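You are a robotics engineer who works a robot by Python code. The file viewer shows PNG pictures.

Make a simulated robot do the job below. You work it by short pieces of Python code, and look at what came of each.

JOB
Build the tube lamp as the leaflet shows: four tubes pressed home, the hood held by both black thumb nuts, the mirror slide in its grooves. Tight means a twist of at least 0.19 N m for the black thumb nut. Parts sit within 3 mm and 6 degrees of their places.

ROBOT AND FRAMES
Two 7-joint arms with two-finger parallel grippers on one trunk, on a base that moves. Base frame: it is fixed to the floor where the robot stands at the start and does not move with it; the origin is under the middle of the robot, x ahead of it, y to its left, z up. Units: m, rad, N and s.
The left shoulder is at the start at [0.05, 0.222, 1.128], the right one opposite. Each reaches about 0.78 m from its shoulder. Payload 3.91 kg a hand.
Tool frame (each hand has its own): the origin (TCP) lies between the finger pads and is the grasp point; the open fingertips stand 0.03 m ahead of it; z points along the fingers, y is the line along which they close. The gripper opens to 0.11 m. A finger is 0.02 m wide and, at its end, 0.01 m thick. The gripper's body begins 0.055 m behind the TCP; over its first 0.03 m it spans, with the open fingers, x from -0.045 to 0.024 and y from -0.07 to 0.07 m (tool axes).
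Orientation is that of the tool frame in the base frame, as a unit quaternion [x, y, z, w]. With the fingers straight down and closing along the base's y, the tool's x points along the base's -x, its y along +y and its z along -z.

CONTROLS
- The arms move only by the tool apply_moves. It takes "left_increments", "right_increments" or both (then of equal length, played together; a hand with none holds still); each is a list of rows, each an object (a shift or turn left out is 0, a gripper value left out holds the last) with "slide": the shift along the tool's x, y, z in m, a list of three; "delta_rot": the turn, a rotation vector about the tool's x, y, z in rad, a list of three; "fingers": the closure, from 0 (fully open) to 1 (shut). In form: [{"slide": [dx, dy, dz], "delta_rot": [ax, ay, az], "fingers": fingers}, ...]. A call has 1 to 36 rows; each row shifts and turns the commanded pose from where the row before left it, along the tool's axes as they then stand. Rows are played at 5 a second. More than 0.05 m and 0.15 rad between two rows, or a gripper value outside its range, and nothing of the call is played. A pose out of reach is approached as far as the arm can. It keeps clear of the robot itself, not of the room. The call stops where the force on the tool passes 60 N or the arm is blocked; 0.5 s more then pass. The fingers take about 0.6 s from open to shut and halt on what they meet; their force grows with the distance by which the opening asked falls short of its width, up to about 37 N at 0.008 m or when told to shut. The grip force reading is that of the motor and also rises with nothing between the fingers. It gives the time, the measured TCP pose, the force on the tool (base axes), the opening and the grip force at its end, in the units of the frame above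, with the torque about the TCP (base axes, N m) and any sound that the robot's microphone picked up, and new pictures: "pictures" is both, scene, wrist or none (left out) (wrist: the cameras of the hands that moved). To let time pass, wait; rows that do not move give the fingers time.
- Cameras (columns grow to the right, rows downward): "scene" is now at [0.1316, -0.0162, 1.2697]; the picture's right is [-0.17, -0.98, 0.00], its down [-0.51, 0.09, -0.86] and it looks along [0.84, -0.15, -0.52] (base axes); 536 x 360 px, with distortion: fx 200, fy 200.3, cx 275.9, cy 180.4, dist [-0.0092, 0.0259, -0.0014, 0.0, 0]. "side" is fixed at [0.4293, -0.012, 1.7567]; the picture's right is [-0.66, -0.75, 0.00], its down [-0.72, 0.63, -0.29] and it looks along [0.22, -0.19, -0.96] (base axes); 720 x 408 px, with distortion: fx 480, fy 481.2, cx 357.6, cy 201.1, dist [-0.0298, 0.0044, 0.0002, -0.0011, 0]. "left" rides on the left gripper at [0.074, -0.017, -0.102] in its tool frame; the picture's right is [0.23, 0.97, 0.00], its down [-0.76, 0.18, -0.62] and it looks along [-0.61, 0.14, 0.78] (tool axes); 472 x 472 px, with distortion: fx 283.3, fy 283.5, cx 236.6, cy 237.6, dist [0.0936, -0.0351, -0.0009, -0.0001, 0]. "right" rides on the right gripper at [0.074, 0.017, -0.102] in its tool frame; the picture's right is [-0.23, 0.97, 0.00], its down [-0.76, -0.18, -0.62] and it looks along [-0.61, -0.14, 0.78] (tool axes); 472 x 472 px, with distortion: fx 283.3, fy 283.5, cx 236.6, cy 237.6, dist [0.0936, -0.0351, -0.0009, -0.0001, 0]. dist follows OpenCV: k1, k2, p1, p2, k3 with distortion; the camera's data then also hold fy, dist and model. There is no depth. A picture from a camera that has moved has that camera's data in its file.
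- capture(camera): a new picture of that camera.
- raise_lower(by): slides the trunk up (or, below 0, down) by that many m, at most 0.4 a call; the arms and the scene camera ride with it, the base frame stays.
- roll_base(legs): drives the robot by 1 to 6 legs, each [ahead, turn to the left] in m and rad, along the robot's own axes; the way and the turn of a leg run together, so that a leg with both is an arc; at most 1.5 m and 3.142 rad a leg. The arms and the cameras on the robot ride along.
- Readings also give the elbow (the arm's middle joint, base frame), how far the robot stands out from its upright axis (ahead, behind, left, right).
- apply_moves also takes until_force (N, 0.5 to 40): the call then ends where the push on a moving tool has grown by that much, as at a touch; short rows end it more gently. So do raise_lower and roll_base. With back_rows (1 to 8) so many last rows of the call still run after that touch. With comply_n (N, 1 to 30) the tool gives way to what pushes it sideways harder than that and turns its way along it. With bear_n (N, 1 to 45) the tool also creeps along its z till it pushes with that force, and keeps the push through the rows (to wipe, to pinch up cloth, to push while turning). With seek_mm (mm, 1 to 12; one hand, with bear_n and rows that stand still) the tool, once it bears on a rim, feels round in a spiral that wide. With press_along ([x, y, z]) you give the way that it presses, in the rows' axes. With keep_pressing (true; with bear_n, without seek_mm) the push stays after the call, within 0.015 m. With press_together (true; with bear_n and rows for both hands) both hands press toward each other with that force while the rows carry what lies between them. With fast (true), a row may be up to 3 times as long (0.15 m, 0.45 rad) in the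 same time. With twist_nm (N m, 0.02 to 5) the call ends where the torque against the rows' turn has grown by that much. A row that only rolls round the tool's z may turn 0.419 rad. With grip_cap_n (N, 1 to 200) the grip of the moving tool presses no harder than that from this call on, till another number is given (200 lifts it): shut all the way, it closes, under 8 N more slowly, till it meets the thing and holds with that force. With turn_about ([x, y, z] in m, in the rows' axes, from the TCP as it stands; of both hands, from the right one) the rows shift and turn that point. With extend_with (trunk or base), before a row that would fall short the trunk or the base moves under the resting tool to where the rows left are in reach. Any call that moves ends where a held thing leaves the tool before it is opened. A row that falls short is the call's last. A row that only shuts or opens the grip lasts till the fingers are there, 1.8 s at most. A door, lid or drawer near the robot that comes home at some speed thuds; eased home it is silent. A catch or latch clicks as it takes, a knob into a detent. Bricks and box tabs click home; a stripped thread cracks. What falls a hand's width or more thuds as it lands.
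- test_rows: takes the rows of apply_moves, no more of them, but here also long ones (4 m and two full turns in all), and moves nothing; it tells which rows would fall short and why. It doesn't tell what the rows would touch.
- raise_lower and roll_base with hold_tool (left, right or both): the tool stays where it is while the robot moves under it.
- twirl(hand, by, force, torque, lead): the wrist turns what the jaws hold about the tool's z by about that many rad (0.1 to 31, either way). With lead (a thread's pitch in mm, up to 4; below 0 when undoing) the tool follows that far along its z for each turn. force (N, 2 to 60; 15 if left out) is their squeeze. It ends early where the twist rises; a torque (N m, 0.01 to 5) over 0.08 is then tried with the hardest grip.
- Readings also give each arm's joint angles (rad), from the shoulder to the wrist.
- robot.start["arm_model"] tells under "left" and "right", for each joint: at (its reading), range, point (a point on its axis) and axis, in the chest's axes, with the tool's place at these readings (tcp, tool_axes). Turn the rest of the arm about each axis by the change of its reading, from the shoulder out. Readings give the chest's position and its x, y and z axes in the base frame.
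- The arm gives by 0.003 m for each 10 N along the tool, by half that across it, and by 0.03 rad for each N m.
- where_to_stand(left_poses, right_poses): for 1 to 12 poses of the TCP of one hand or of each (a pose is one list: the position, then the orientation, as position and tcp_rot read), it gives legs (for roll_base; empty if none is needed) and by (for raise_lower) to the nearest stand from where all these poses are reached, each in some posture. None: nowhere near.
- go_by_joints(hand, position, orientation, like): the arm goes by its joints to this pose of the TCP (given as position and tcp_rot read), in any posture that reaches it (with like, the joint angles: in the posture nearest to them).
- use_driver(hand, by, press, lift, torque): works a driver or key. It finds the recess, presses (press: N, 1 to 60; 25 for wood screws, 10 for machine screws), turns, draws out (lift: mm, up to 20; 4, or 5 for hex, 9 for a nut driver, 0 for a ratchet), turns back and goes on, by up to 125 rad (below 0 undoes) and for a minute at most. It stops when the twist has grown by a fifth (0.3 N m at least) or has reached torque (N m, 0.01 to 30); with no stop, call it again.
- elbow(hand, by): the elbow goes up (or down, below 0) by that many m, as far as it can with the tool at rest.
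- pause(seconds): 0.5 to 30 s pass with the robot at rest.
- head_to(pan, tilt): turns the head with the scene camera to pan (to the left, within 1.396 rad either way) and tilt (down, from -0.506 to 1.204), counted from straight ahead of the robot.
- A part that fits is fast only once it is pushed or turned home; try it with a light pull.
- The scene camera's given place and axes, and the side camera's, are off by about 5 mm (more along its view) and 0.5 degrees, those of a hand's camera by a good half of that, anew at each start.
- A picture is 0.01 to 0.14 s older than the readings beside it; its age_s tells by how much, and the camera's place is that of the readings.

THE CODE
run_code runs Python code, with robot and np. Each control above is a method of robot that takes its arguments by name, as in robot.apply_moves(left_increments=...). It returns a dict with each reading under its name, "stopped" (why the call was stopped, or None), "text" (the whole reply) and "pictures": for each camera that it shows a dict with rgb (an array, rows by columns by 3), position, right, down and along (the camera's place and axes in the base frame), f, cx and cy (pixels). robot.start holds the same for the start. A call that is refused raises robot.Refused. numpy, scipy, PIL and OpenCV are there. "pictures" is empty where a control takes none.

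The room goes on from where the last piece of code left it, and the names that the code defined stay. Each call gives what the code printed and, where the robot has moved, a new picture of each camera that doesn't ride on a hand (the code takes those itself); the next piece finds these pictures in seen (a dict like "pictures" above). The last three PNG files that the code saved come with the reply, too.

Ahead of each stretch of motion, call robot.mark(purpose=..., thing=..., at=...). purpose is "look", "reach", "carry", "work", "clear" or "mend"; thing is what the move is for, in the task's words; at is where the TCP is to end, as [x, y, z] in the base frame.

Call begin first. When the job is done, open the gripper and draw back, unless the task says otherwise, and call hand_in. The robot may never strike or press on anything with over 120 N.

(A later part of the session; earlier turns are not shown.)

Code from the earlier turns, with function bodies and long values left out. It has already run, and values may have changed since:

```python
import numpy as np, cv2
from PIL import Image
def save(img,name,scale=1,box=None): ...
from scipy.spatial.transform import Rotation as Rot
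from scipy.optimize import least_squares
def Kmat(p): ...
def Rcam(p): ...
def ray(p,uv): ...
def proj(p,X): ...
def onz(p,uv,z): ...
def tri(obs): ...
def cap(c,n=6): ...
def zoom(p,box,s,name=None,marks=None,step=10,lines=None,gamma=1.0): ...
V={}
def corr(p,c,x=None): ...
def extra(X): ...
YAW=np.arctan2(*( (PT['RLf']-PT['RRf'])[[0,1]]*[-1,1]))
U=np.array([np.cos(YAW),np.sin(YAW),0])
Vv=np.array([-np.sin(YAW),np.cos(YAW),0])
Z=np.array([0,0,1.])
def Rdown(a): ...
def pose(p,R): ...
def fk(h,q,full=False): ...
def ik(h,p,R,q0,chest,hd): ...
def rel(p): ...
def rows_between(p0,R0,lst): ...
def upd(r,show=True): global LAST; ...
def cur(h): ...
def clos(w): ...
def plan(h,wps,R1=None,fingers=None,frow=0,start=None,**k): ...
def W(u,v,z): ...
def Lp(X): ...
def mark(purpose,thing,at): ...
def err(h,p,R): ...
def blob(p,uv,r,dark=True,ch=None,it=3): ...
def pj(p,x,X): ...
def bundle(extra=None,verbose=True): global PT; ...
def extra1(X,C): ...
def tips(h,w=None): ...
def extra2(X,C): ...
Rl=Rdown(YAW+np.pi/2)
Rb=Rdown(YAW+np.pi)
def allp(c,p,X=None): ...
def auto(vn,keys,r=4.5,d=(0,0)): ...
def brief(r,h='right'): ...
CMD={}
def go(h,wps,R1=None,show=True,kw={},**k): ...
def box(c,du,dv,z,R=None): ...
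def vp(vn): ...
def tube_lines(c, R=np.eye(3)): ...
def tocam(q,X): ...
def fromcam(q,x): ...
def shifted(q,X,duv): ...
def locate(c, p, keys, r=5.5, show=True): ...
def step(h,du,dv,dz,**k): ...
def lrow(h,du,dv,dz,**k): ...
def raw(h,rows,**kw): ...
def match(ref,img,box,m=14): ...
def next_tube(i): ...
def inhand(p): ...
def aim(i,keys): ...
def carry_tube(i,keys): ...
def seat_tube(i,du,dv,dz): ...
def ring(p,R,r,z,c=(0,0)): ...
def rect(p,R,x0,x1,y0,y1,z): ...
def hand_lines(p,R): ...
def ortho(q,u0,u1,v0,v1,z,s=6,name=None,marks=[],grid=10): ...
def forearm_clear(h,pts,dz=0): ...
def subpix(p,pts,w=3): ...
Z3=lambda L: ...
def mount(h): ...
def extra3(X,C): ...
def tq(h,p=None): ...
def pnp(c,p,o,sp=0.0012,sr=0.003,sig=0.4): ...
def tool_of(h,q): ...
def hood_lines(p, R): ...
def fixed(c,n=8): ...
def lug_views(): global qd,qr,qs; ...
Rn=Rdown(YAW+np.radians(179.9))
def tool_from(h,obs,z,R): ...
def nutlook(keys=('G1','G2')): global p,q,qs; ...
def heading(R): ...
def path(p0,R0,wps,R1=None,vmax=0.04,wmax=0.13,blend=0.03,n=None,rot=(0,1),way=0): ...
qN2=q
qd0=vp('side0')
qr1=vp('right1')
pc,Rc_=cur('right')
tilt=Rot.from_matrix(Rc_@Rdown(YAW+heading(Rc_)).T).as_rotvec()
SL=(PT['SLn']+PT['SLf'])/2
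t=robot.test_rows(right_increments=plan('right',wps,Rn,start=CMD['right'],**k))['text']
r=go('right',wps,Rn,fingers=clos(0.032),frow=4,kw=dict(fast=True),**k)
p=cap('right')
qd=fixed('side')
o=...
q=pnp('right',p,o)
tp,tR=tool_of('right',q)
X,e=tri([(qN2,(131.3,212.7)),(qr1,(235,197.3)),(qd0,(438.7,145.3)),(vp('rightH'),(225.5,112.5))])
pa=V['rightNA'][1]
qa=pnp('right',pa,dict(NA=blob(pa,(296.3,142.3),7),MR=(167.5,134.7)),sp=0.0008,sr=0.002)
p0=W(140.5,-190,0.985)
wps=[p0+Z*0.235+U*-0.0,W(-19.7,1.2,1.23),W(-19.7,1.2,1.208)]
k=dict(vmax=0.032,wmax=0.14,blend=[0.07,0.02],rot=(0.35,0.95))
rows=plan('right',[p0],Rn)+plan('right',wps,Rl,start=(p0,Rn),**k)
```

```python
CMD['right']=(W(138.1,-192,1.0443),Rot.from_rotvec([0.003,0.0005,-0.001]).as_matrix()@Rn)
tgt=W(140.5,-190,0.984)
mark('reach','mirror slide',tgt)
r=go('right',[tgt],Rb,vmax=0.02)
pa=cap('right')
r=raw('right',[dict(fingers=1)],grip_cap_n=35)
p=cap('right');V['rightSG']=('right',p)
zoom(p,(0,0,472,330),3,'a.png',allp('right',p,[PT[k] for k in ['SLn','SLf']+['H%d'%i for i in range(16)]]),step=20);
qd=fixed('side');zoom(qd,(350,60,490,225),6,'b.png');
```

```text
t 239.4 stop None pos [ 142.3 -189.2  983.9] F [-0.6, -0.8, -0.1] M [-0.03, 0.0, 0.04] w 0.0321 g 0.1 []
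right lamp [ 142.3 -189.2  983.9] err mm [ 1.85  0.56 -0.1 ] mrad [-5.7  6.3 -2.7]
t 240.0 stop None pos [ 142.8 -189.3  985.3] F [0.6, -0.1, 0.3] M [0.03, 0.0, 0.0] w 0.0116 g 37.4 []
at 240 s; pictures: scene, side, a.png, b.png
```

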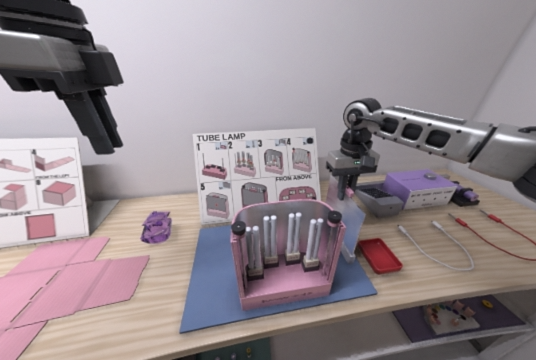

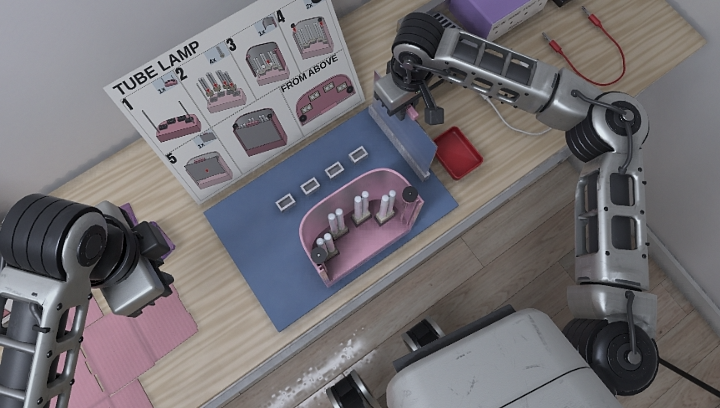

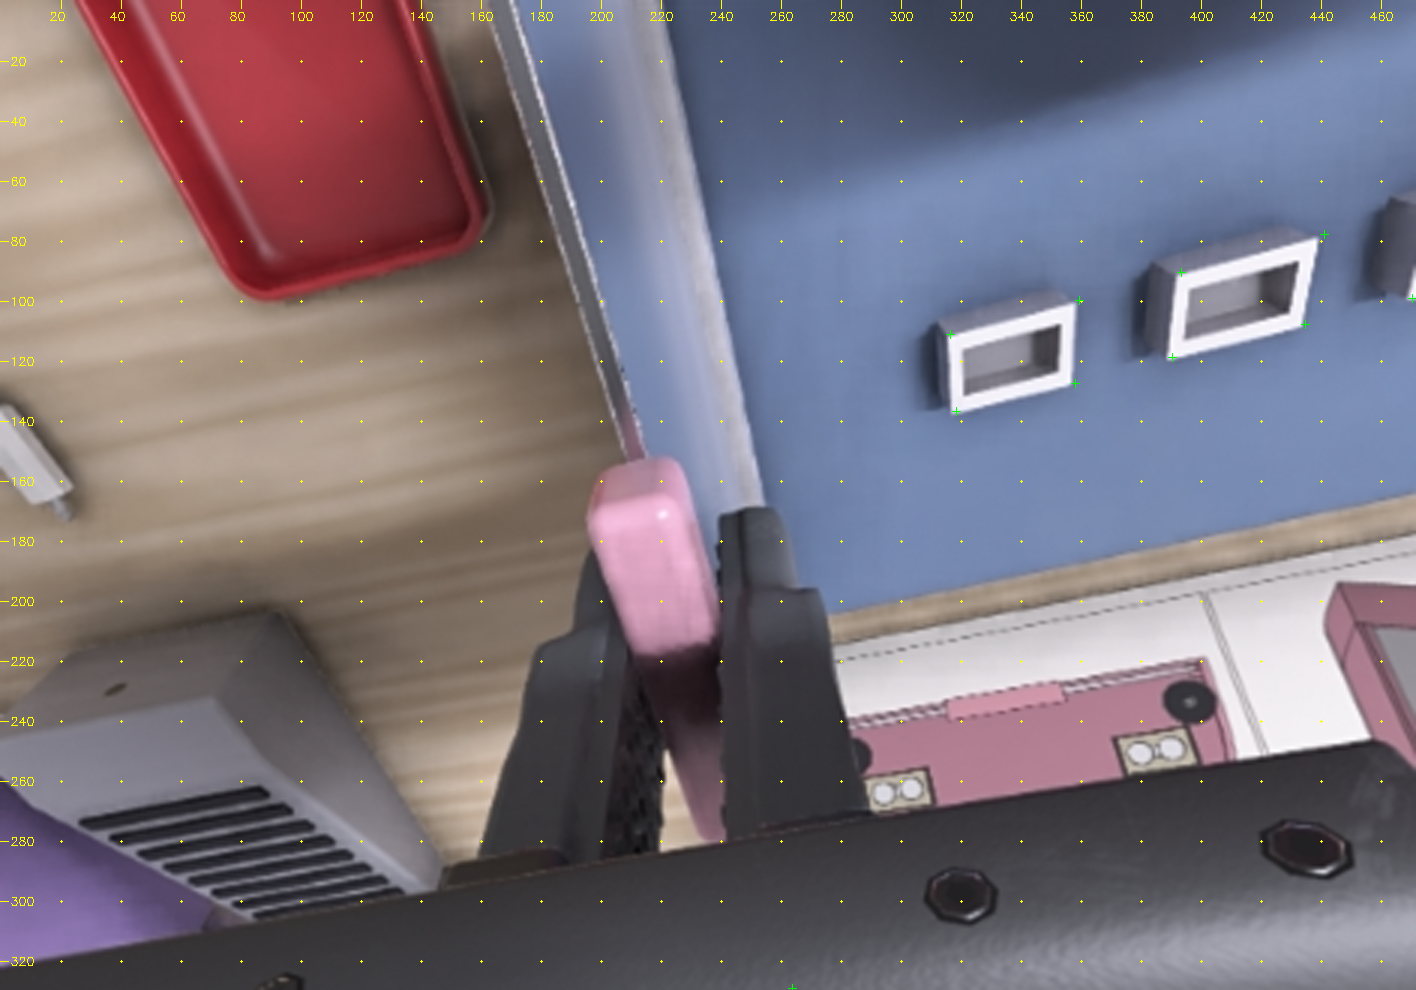

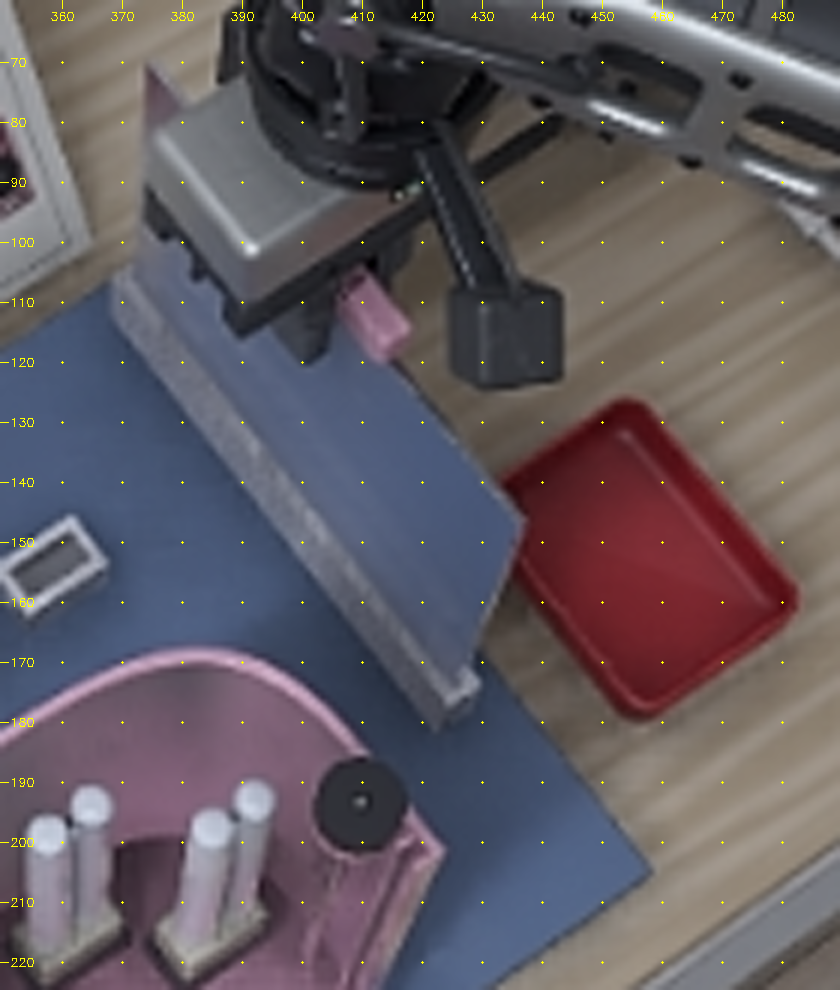

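```python
o=dict(zip(['H15','H12','H13','H14','H11','H8','H9','H10'],Z3([(947,335),(1076,302),(1074,384),(952,414),(1178,274),(1319,237),(1302,326),(1168,360)])))
q=pnp('right',p,o);tp,tR=tool_of('right',q)
print(Lp(tp),Rot.from_matrix(tR@Rb.T).as_rotvec()*1000)
SC={k:tR.T@(W(*v)-tp) for k,v in dict(Lb=(47.2,-189.3,0.811),Rb=(233.8,-189.3,0.811),Lt=(47.2,-189.3,0.9775),Rt=(233.8,-189.3,0.9775)).items()}
print({k:np.round(v*1000,1) for k,v in SC.items()})
CMD['right']=((tp+CMD['right'][0]+cur('right')[0])/3,Rb);p0=CMD['right'][0]
GC=(PT['G1']+PT['G2']+PT['G3']+PT['G4'])/4;print(Lp(GC))
tS=GC*[1,1,0]-U*0.0003-Vv*((SC['Lb'][0]+SC['Rb'][0])/2)
wps=[p0+Z*0.25,tS+Z*1.237,tS+Z*1.212];k=dict(vmax=0.03,wmax=0.14,blend=[0.06,0.018],rot=(0.35,0.93))
Rs=Rdown(YAW+np.pi/2-0.005)
t=robot.test_rows(right_increments=plan('right',wps,Rs,start=CMD['right'],**k))['text'];print(t)
assert 'every row' in t
mark('carry','mirror slide',wps[-1])
r=go('right',wps,Rs,**k);print(r['right_joint angles'],r['chest position'])
p=cap('right');V['rightSI']=('right',p)
zoom(p,(0,0,472,330),3,'a.png',allp('right',p,[PT[k] for k in ['G1','G2','G3','G4','RRt','RLt','MR']+['H%d'%i for i in range(16)]]),step=20);
qs,qd=fixed('scene'),fixed('side');pl=cap('left')
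zoom(qs,(200,90,400,320),5,'b.png');
a=zoom(qd,(290,150,450,300),6);b=zoom(pl,(100,220,170,295),12)
Image.fromarray(np.hstack([a,b])).save('c.png')
```

```text
view corr [ 0.5 -0.2 -0.   0.7  1.2 -0.7] rms 0.27
[ 142.33285842 -190.01988947  984.26843385] [-1.84084894  6.72668998 -1.05363551]
{'Lb': array([ 94. ,   1.1, 173.9]), 'Rb': array([-92.6,   1.3, 172.7]), 'Lt': array([95.1,  0.6,  7.4]), 'Rt': array([-91.5,   0.8,   6.2])}
[ -19.65014871    1.27180437 1023.2       ]
every row is in reach
t 244.8 stop None pos [ -20.2    1.3 1211.5] F [-0.8, 0.6, -0.9] M [0.01, -0.01, -0.01] w 0.0116 g 36.6 []
right lamp [ -20.2    1.3 1211.5] err mm [-0.21  0.79 -0.5 ] mrad [-1.2  4.3  2.7]
[2.599, 0.398, -1.99, 1.599, -0.651, 1.648, -0.548] [0.1854, -0.0095, 1.1294]
at 245 s; pictures: scene, side, a.png, b.png, c.png
```

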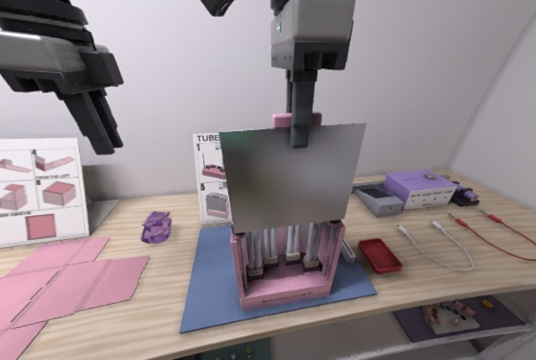

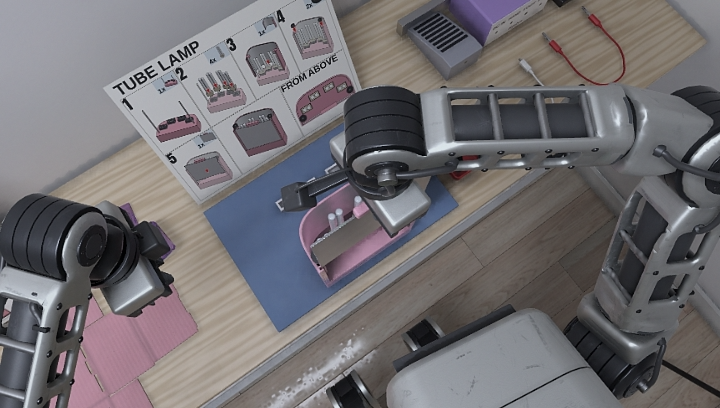

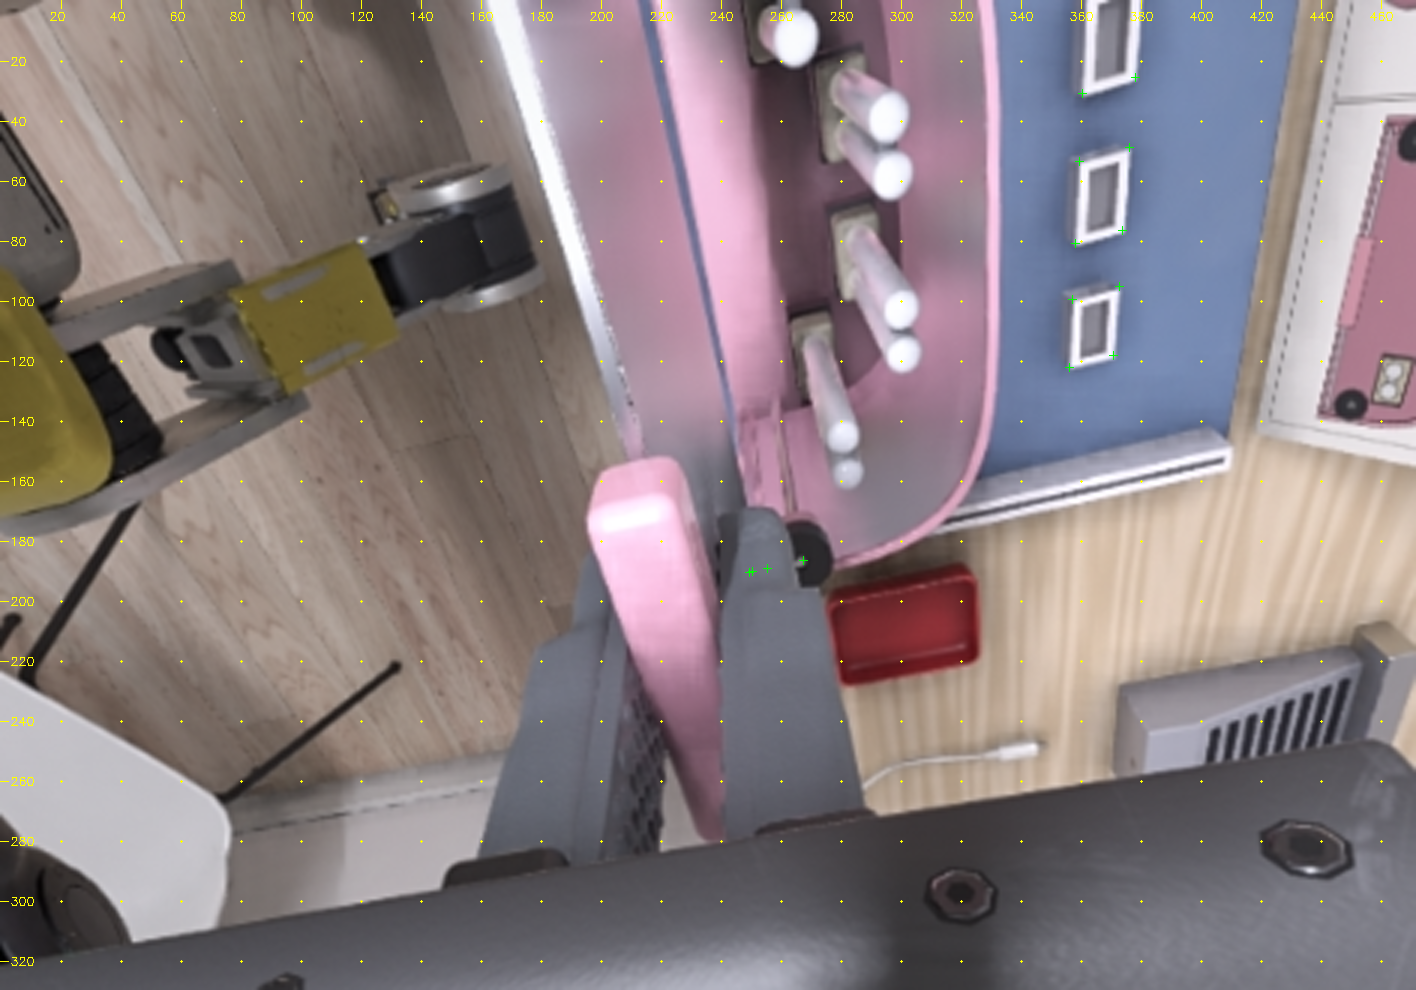

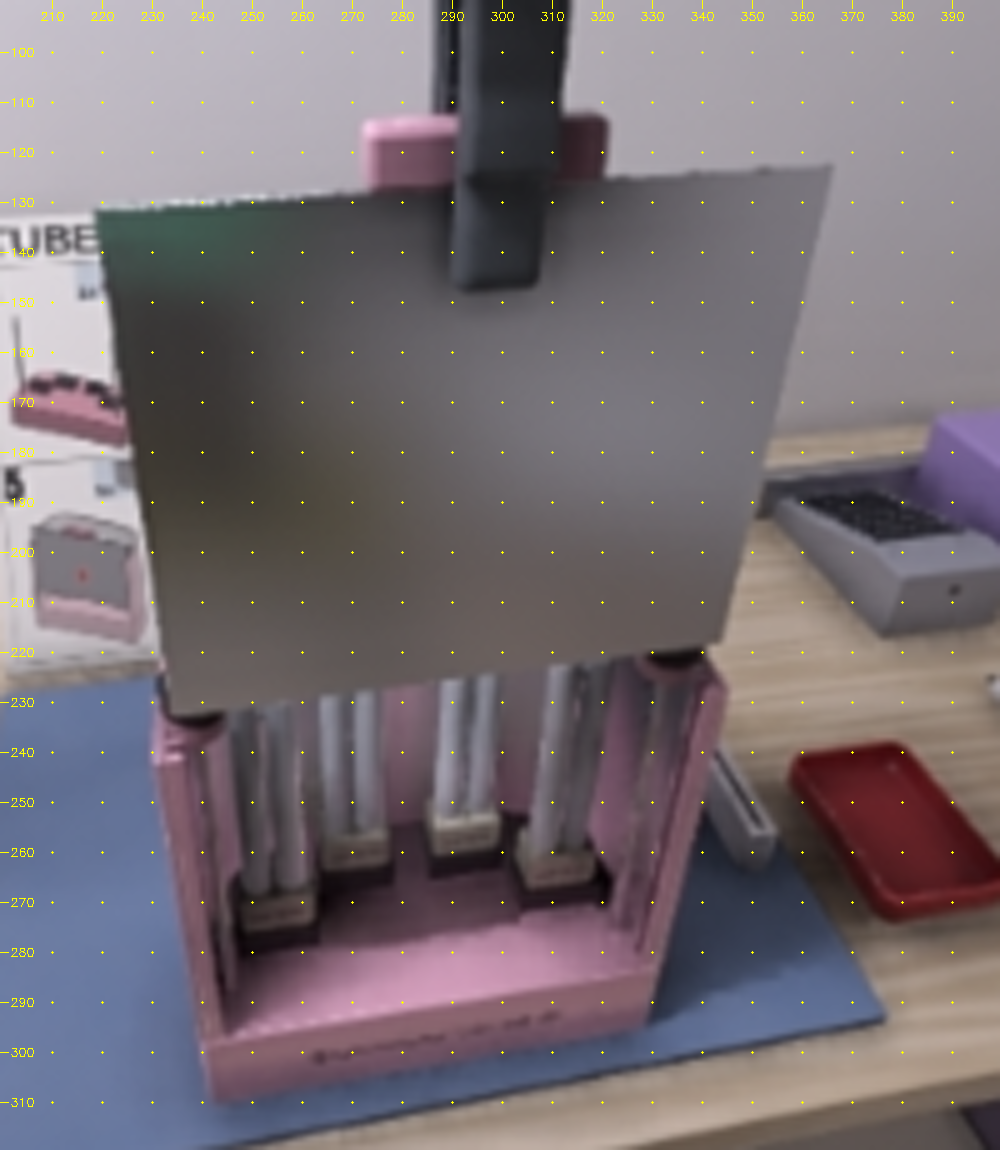

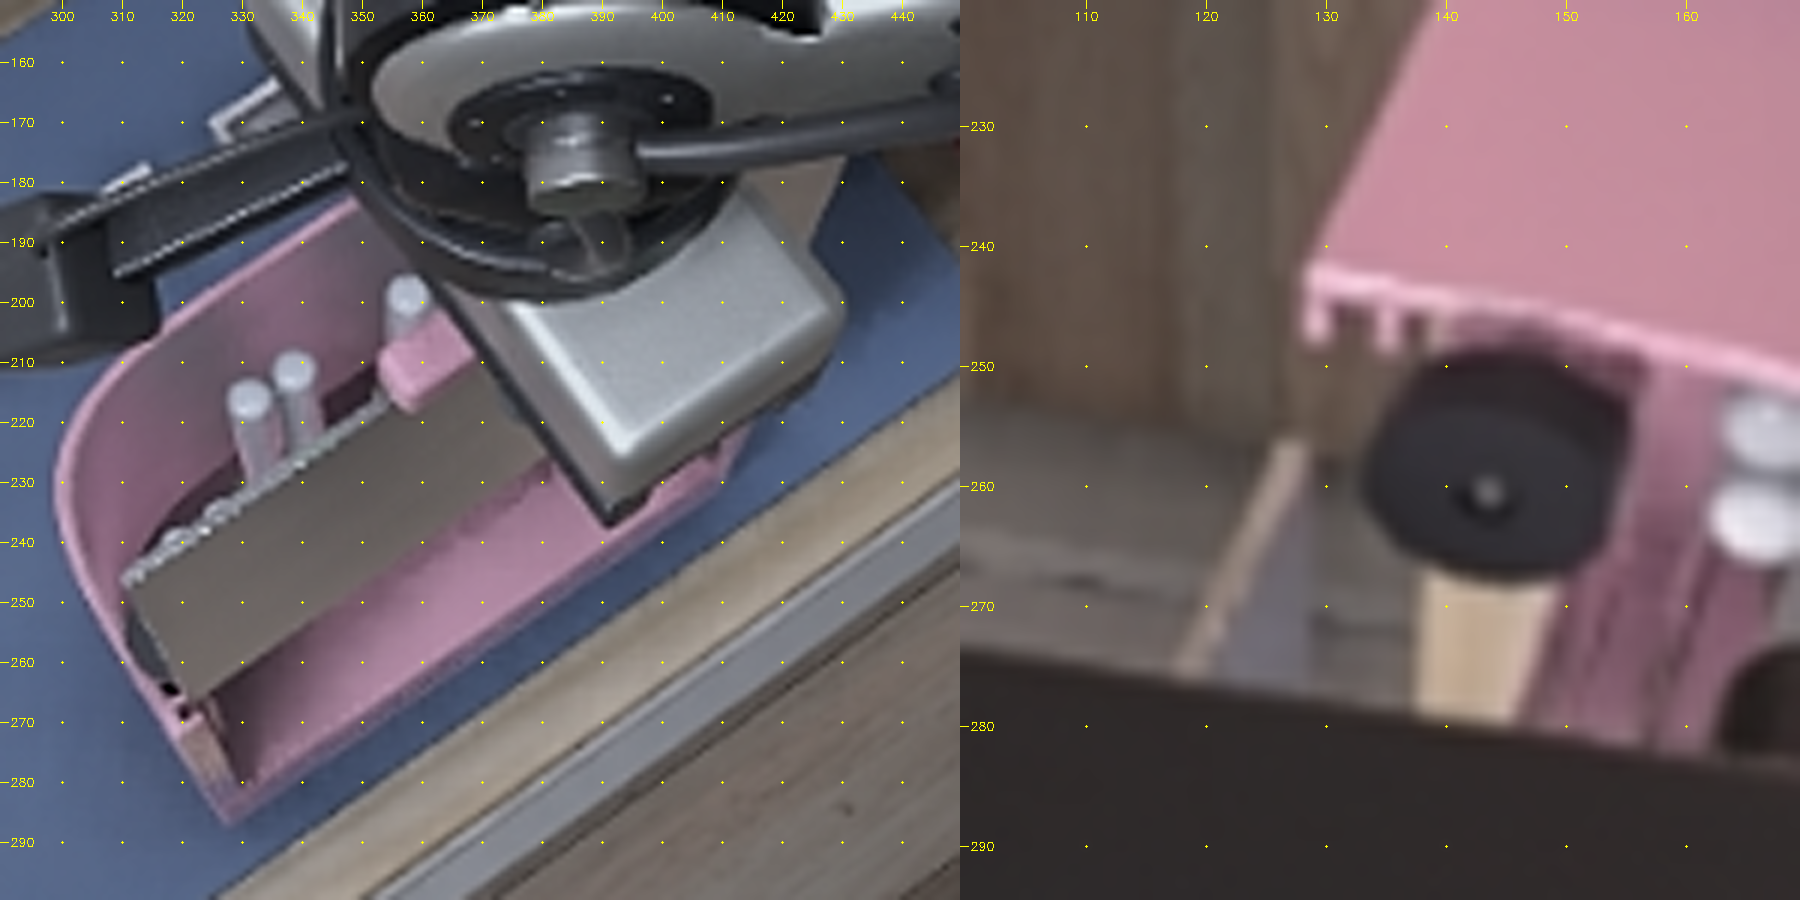

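```python
def circ(p,uv,r0,n=24):
    # circle fit on the strongest bright-to-dark step round a bright disc
    g=p['rgb'][...,1].astype(np.float32);c=np.array(uv,float)
    for _ in range(2):
        pts=[]
        for a in np.linspace(0,2*np.pi,n,endpoint=False):
            t=np.arange(r0*0.6,r0*1.4,0.1);X=(c[0]+t*np.cos(a)).astype(np.float32);Y=(c[1]+t*np.sin(a)).astype(np.float32)
            I=cv2.remap(g,X[None],Y[None],cv2.INTER_CUBIC)[0];i=np.argmin(I[6:]-I[:-6])+3;pts.append((X[i],Y[i]))
        pts=np.array(pts);s=least_squares(lambda x:np.hypot(*(pts-x[:2]).T)-x[2],np.r_[c,r0],loss='soft_l1',f_scale=0.3);c=s.x[:2]
    return c
o=dict(zip(['H7','H6','H8','H9','H10','H11','H12','H13','H14','H15'],Z3([(1083,96),(1137,78),(1073,162),(1130,147),(1124,232),(1074,245),(1071,299),(1120,286),(1114,356),(1069,368)])))
q=pnp('right',p,o);tp,tR=tool_of('right',q);print(Lp(tp),Rot.from_matrix(tR@Rl.T).as_rotvec()*1000)
for k in SC: print(k,np.round(Lp(tp+tR@SC[k]),1))
print('tube tops by hand cam')
for uv in [(264.6,12),(295.7,38.5),(297,58),(299.8,102),(300.7,117.5),(280.6,144),(282,156.8)]: print(np.round(Lp(onz(q,uv,1.0025)),1),end=' ')
ql=pnp('left',pl,dict(G1=(129.2,246.4),G2=(135.2,247.4),ML=(160,83.6),RLt=(143.6,260.5)))
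X,e=tri([(ql,(127.2,256.1)),(qs,(233.4,231.6))]);print('\nLB',Lp(X),e)
zb=X[2]
for uv in [(233.4,232.2),(343.8,217.8)]: print('scene bottom front',Lp(onz(qs,uv,zb)))
print('side top',Lp(onz(qd,(310.6,246.6),zb+0.1665)),Lp(onz(qd,(353,217.3),zb+0.1665)))
Image.fromarray(np.vstack([ortho(q,-45,15,-110,110,zb,7,grid=5),ortho(q,-45,15,-110,110,0.8574,7,grid=5),ortho(qd,-45,15,-110,110,zb,7,grid=5)])).save('a.png')
a=zoom(qs,(222,220,252,250),24,marks=[proj(qs,PT[k])[0] for k in ['G1','G2']],step=5);b=zoom(qs,(325,205,355,235),24,marks=[proj(qs,PT[k])[0] for k in ['G3','G4']],step=5)
Image.fromarray(np.hstack([a,b])).save('b.png')
```

```text
view corr [ 0.  -0.3  0.   0.2 -0.2 -0.4] rms 0.56
[ -19.84767268    0.31118625 1211.57929904] [-3.35603506  6.30223992  1.41243749]
Lb [ -19.9   93.6 1037.3]
Rb [ -19.5  -93.  1039.3]
Lt [ -19.4   95.4 1203.8]
Rt [ -18.9  -91.2 1205.8]
tube tops by hand cam
[  20.4   57.8 1002.5] [  44.    34.1 1002.5] [  44.    19.7 1002.5] [  43.6  -17.3 1002.5] [  43.4  -32.2 1002.5] [  19.9  -54.6 1002.5] [  19.6  -69.4 1002.5] view corr [-0.2  0.   2.1 -3.8 -0.  -2. ] rms 0.43

LB [ -19.54582777   94.18802353 1040.25936543] [array([0.3, 0.5]), array([-0.3,  0.4])]
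scene bottom front [ -20.1396589    93.78083703 1040.25936543]
scene bottom front [ -19.51543992  -94.51815423 1040.25936543]
side top [ -22.14677298   94.68391259 1206.75936543] [ -21.71949214   34.58701296 1206.75936543]
at 245 s; pictures: a.png, b.png
```

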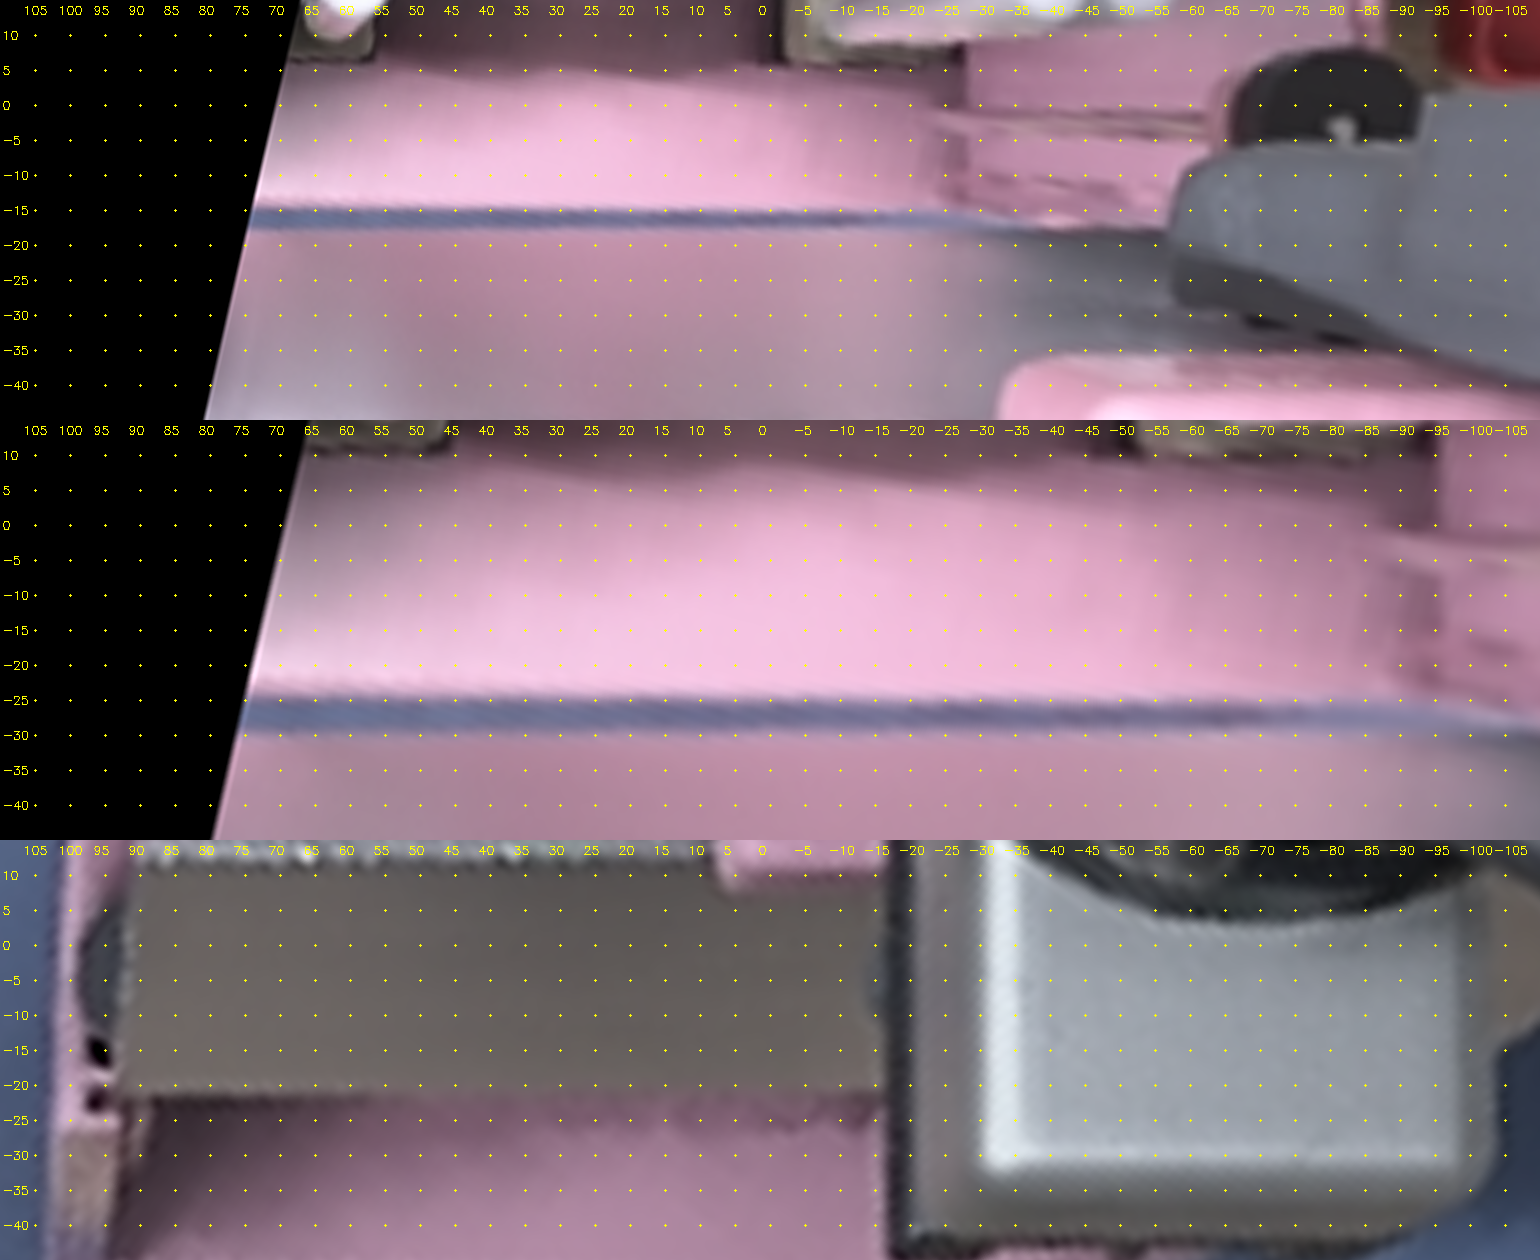

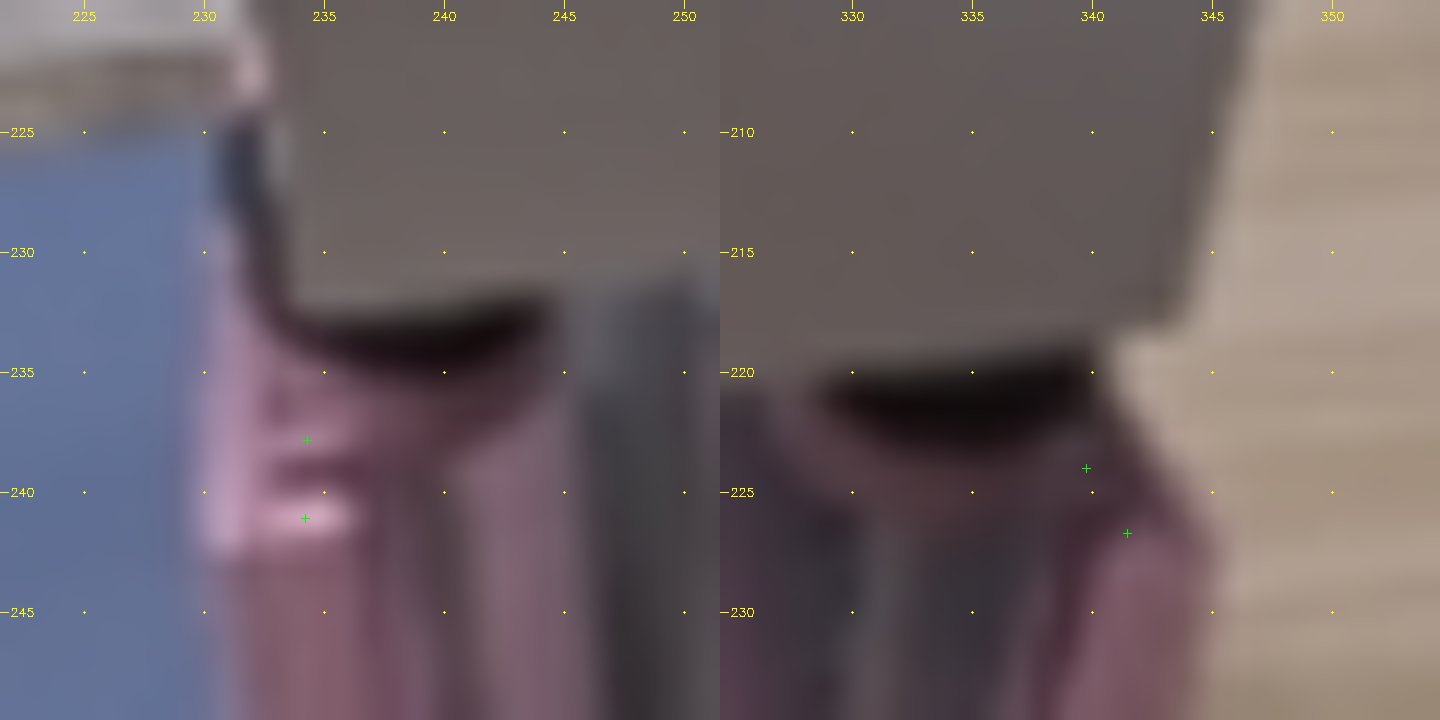

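```python
R1=Rot.from_rotvec(U*0.008-Z*0.007).as_matrix()@CMD['right'][1]
r=go('right',[CMD['right'][0]+(U*-0.9+Vv*-0.3+Z*-10)/1000],R1,n=3)
def slide_look():
    global p,q,qs,qd,pl,tp,tR
    p=cap('right');o={}
    ref=V['rightSI'][1];q0=corr(p,'right')
    for ks,bx in ((['H8','H9','H10','H11'],(352,44,382,86)),(['H12','H13','H14','H15'],(352,90,378,127))):
        c=np.mean([PT[k] for k in ks],0);d,sc=match(ref['rgb'],p['rgb'],bx,14);PT['c'+ks[0]]=c;o['c'+ks[0]]=proj(qSI,c)[0]+d
    for k,uv in TT.items():
        o[k]=circ(p,proj(q0,PT[k])[0],5.9*283/np.linalg.norm(PT[k]-q0['position'])/1000*1.15)
    q=pnp('right',p,o);tp,tR=tool_of('right',q);print(Lp(tp),Rot.from_matrix(tR@Rl.T).as_rotvec()*1000)
    for k in SC: print(k,np.round(Lp(tp+tR@SC[k]),1))
    zb=tp[2]-0.172
    qs,qd=fixed('scene'),fixed('side');pl=cap('left')
    Image.fromarray(np.vstack([ortho(q,-35,5,-110,110,zb,7,grid=5),ortho(q,-35,5,-110,110,0.8574,7,grid=5),ortho(qd,-35,5,-110,110,zb,7,grid=5)])).save('a.png')
    a=zoom(qs,(222,220,252,250),16,marks=[proj(qs,PT[k])[0] for k in ['G1','G2']],step=5,gamma=0.7);b=zoom(qs,(325,205,355,235),16,marks=[proj(qs,PT[k])[0] for k in ['G3','G4']],step=5,gamma=0.7)
    Image.fromarray(np.hstack([a,b,zoom(pl,(115,235,145,265),16,step=5)])).save('b.png')
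qSI=q;TT={}
for i,uv in enumerate([(295.7,38.5),(297,58),(299.8,102),(300.7,117.5),(280.6,144)]):
    X=onz(qSI,uv,1.0025);c=circ(V['rightSI'][1],uv,5.9*283/np.linalg.norm(X-qSI['position'])/1000*1.15);TT['TT%d'%i]=c;PT['TT%d'%i]=onz(qSI,c,1.0025)
slide_look()
```

```text
t 245.7 stop None pos [ -21.6   -0.9 1199.2] F [0.3, 0.2, -0.7] M [0.02, 0.0, 0.01] w 0.0116 g 37.6 []
right lamp [ -21.6   -0.9 1199.2] err mm [-0.88 -1.11 -2.8 ] mrad [-2.   6.2  1.3]
view corr [ 0.1 -1.  -0.1 -0.5 -0.4 -0.2] rms 0.24
[ -21.61772973   -0.41307783 1201.28500713] [ 5.10023876  4.35408044 -7.14388389]
Lb [ -20.7   94.4 1027.8]
Rb [ -21.9  -92.2 1028.2]
Lt [ -20.3   94.7 1194.3]
Rt [ -21.5  -91.9 1194.7]
at 246 s; pictures: scene, side, a.png, b.png
```

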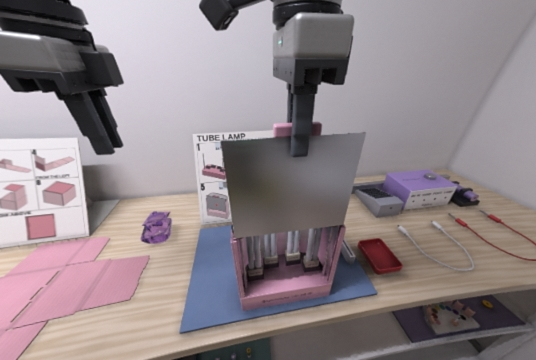

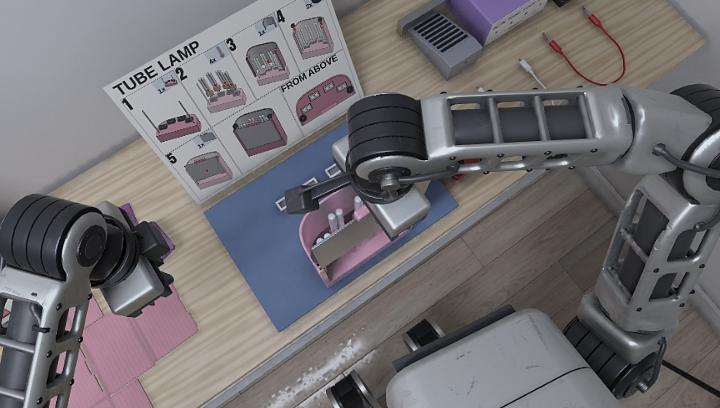

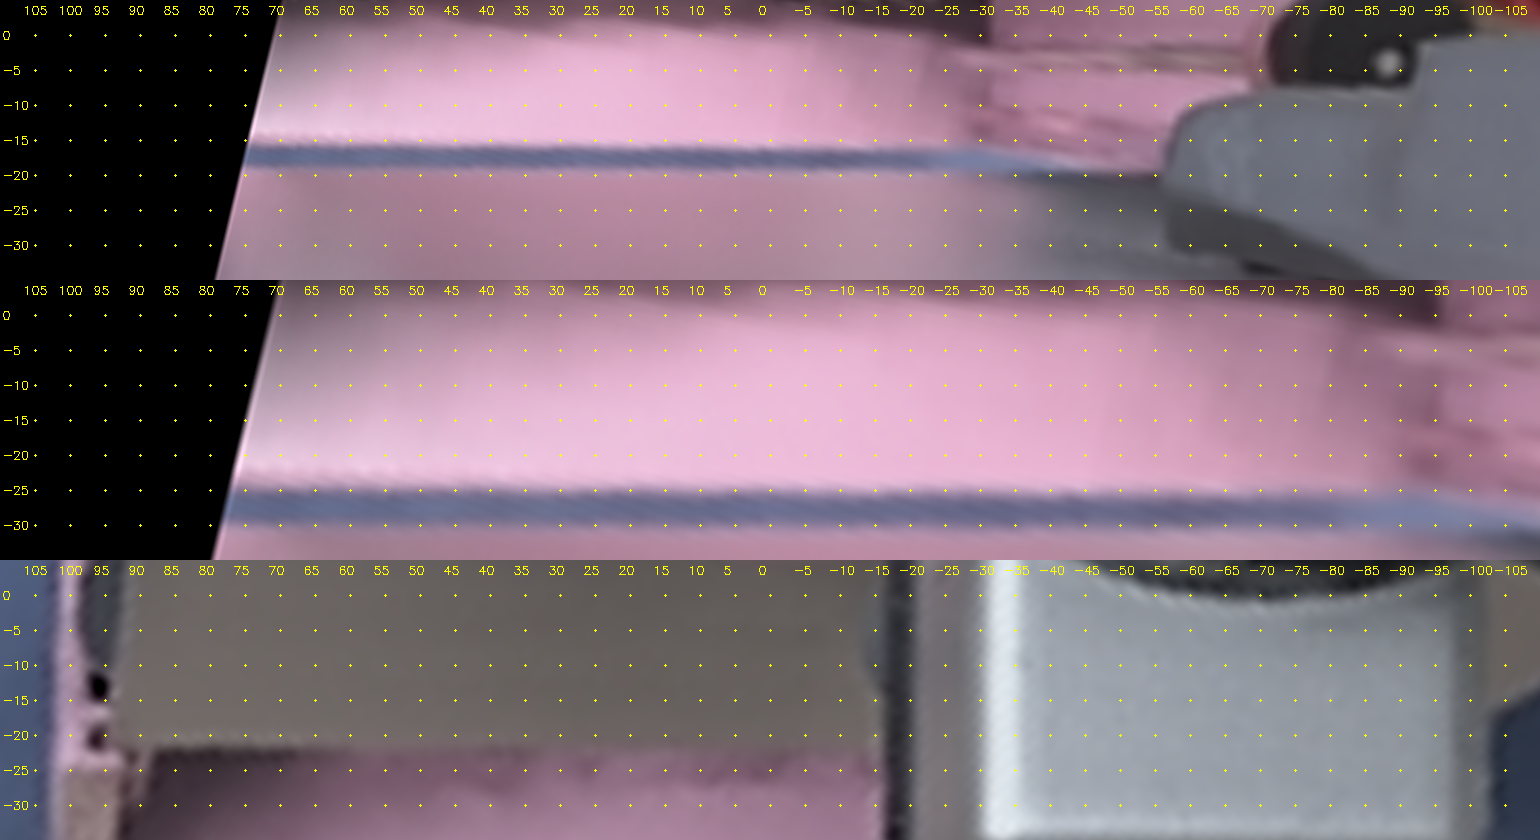

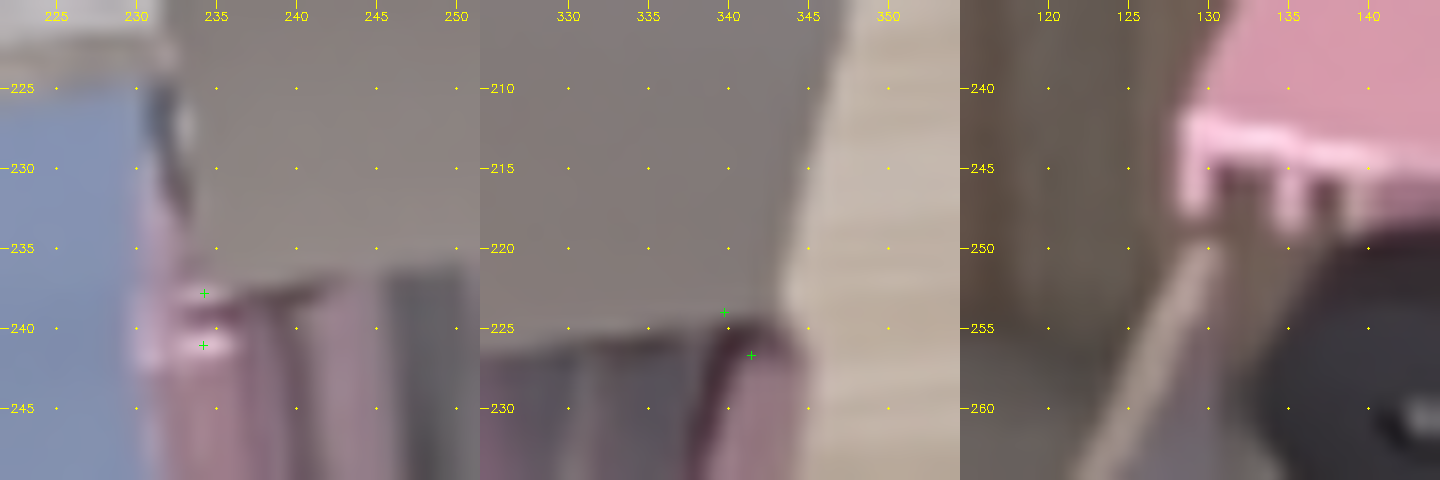

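```python
r=step('right',0.6,0.3,-3,n=2)
slide_look()
```

```text
t 246.4 stop None pos [ -19.9    1.6 1197.7] F [-0.1, -0.2, -1.8] M [0.0, 0.0, -0.03] w 0.0116 g 36.8 []
right lamp [ -19.9    1.6 1197.7] err mm [ 0.49  0.96 -1.3 ] mrad [-0.6  4.7  1.3]
view corr [-0.2 -1.1 -0.5  0.3  1.2 -0.6] rms 0.27
[ -20.30808788   -0.29555711 1196.44023737] [ 6.21085864  2.40655658 -7.61799903]
Lb [ -19.1   94.7 1023.1]
Rb [ -20.3  -91.9 1023.2]
Lt [ -19.    94.8 1189.6]
Rt [ -20.2  -91.8 1189.7]
at 246 s; pictures: scene, side, a.png, b.png
```

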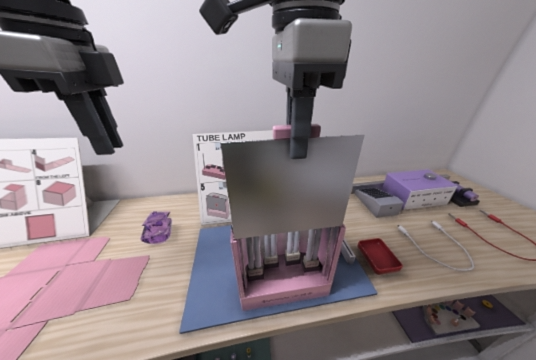

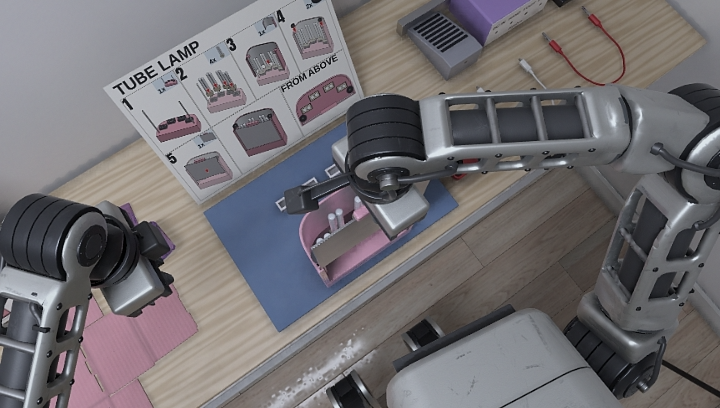

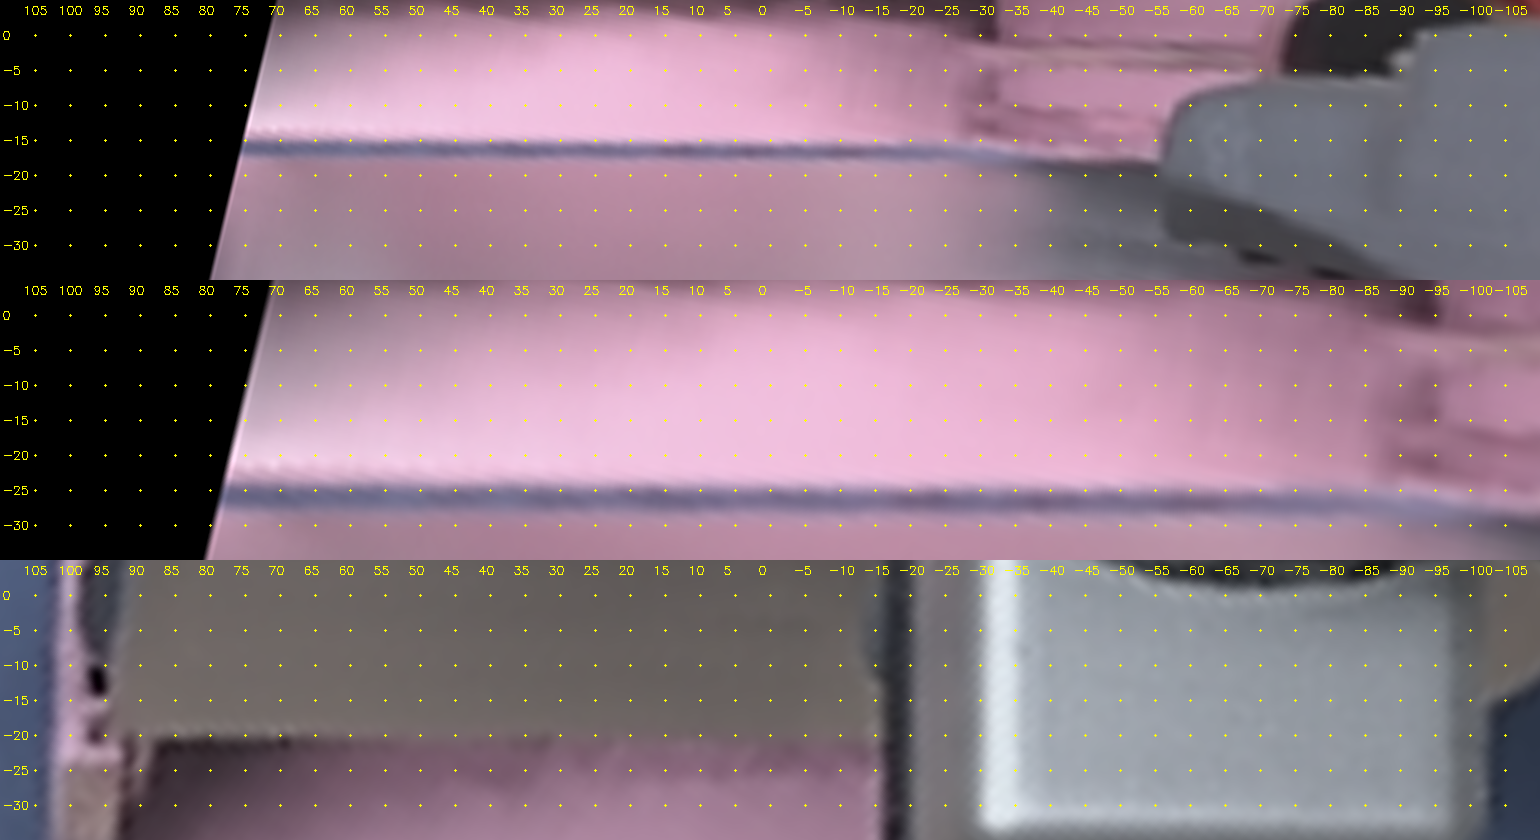

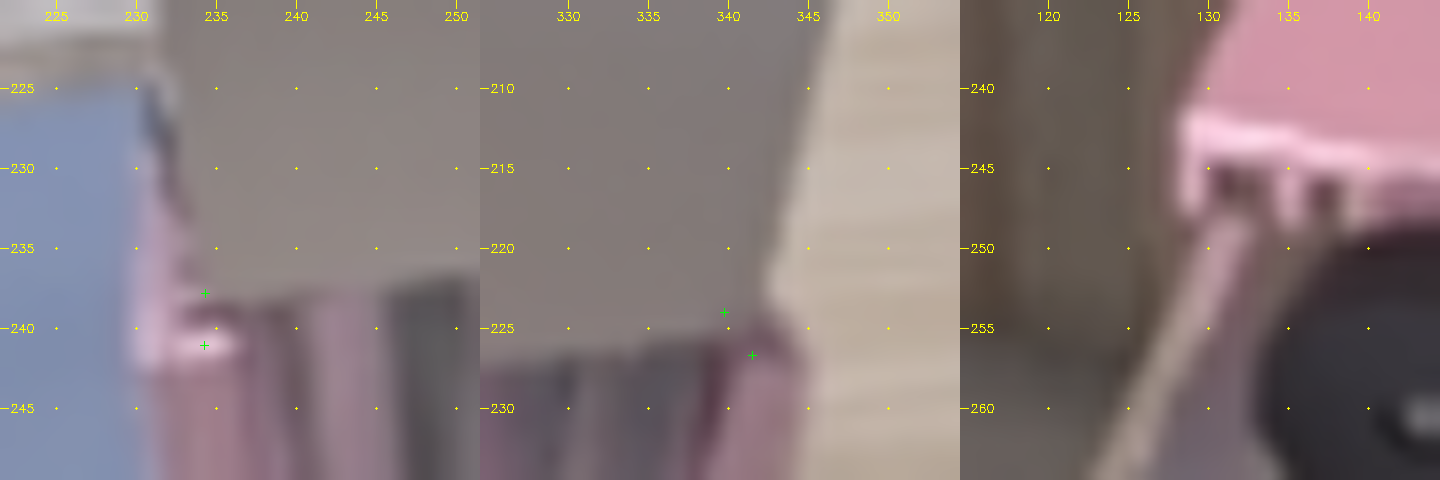

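```python
mark('work','mirror slide',W(-20.3,0.3,1.031))
r=raw('right',[lrow('right',0,0,-1.5)]*4+[lrow('right',0,0,-3)]*5,until_force=3.5)
slide_look()
```

```text
t 248.6 stop None pos [ -19.8    1.  1175.8] F [0.0, 0.0, -1.2] M [-0.01, 0.0, 0.0] w 0.0116 g 36.9 []
view corr [ 0.5  0.3 -0.1 -1.6  1.   0.7] rms 0.22
[ -20.47482028    0.17727346 1176.19934772] [ 3.76931725  4.07500257 -7.52436685]
Lb [ -19.5   94.8 1002.6]
Rb [ -20.7  -91.8 1003.2]
Lt [ -19.2   95.3 1169.1]
Rt [ -20.4  -91.3 1169.7]
at 249 s; pictures: scene, side, a.png, b.png
```

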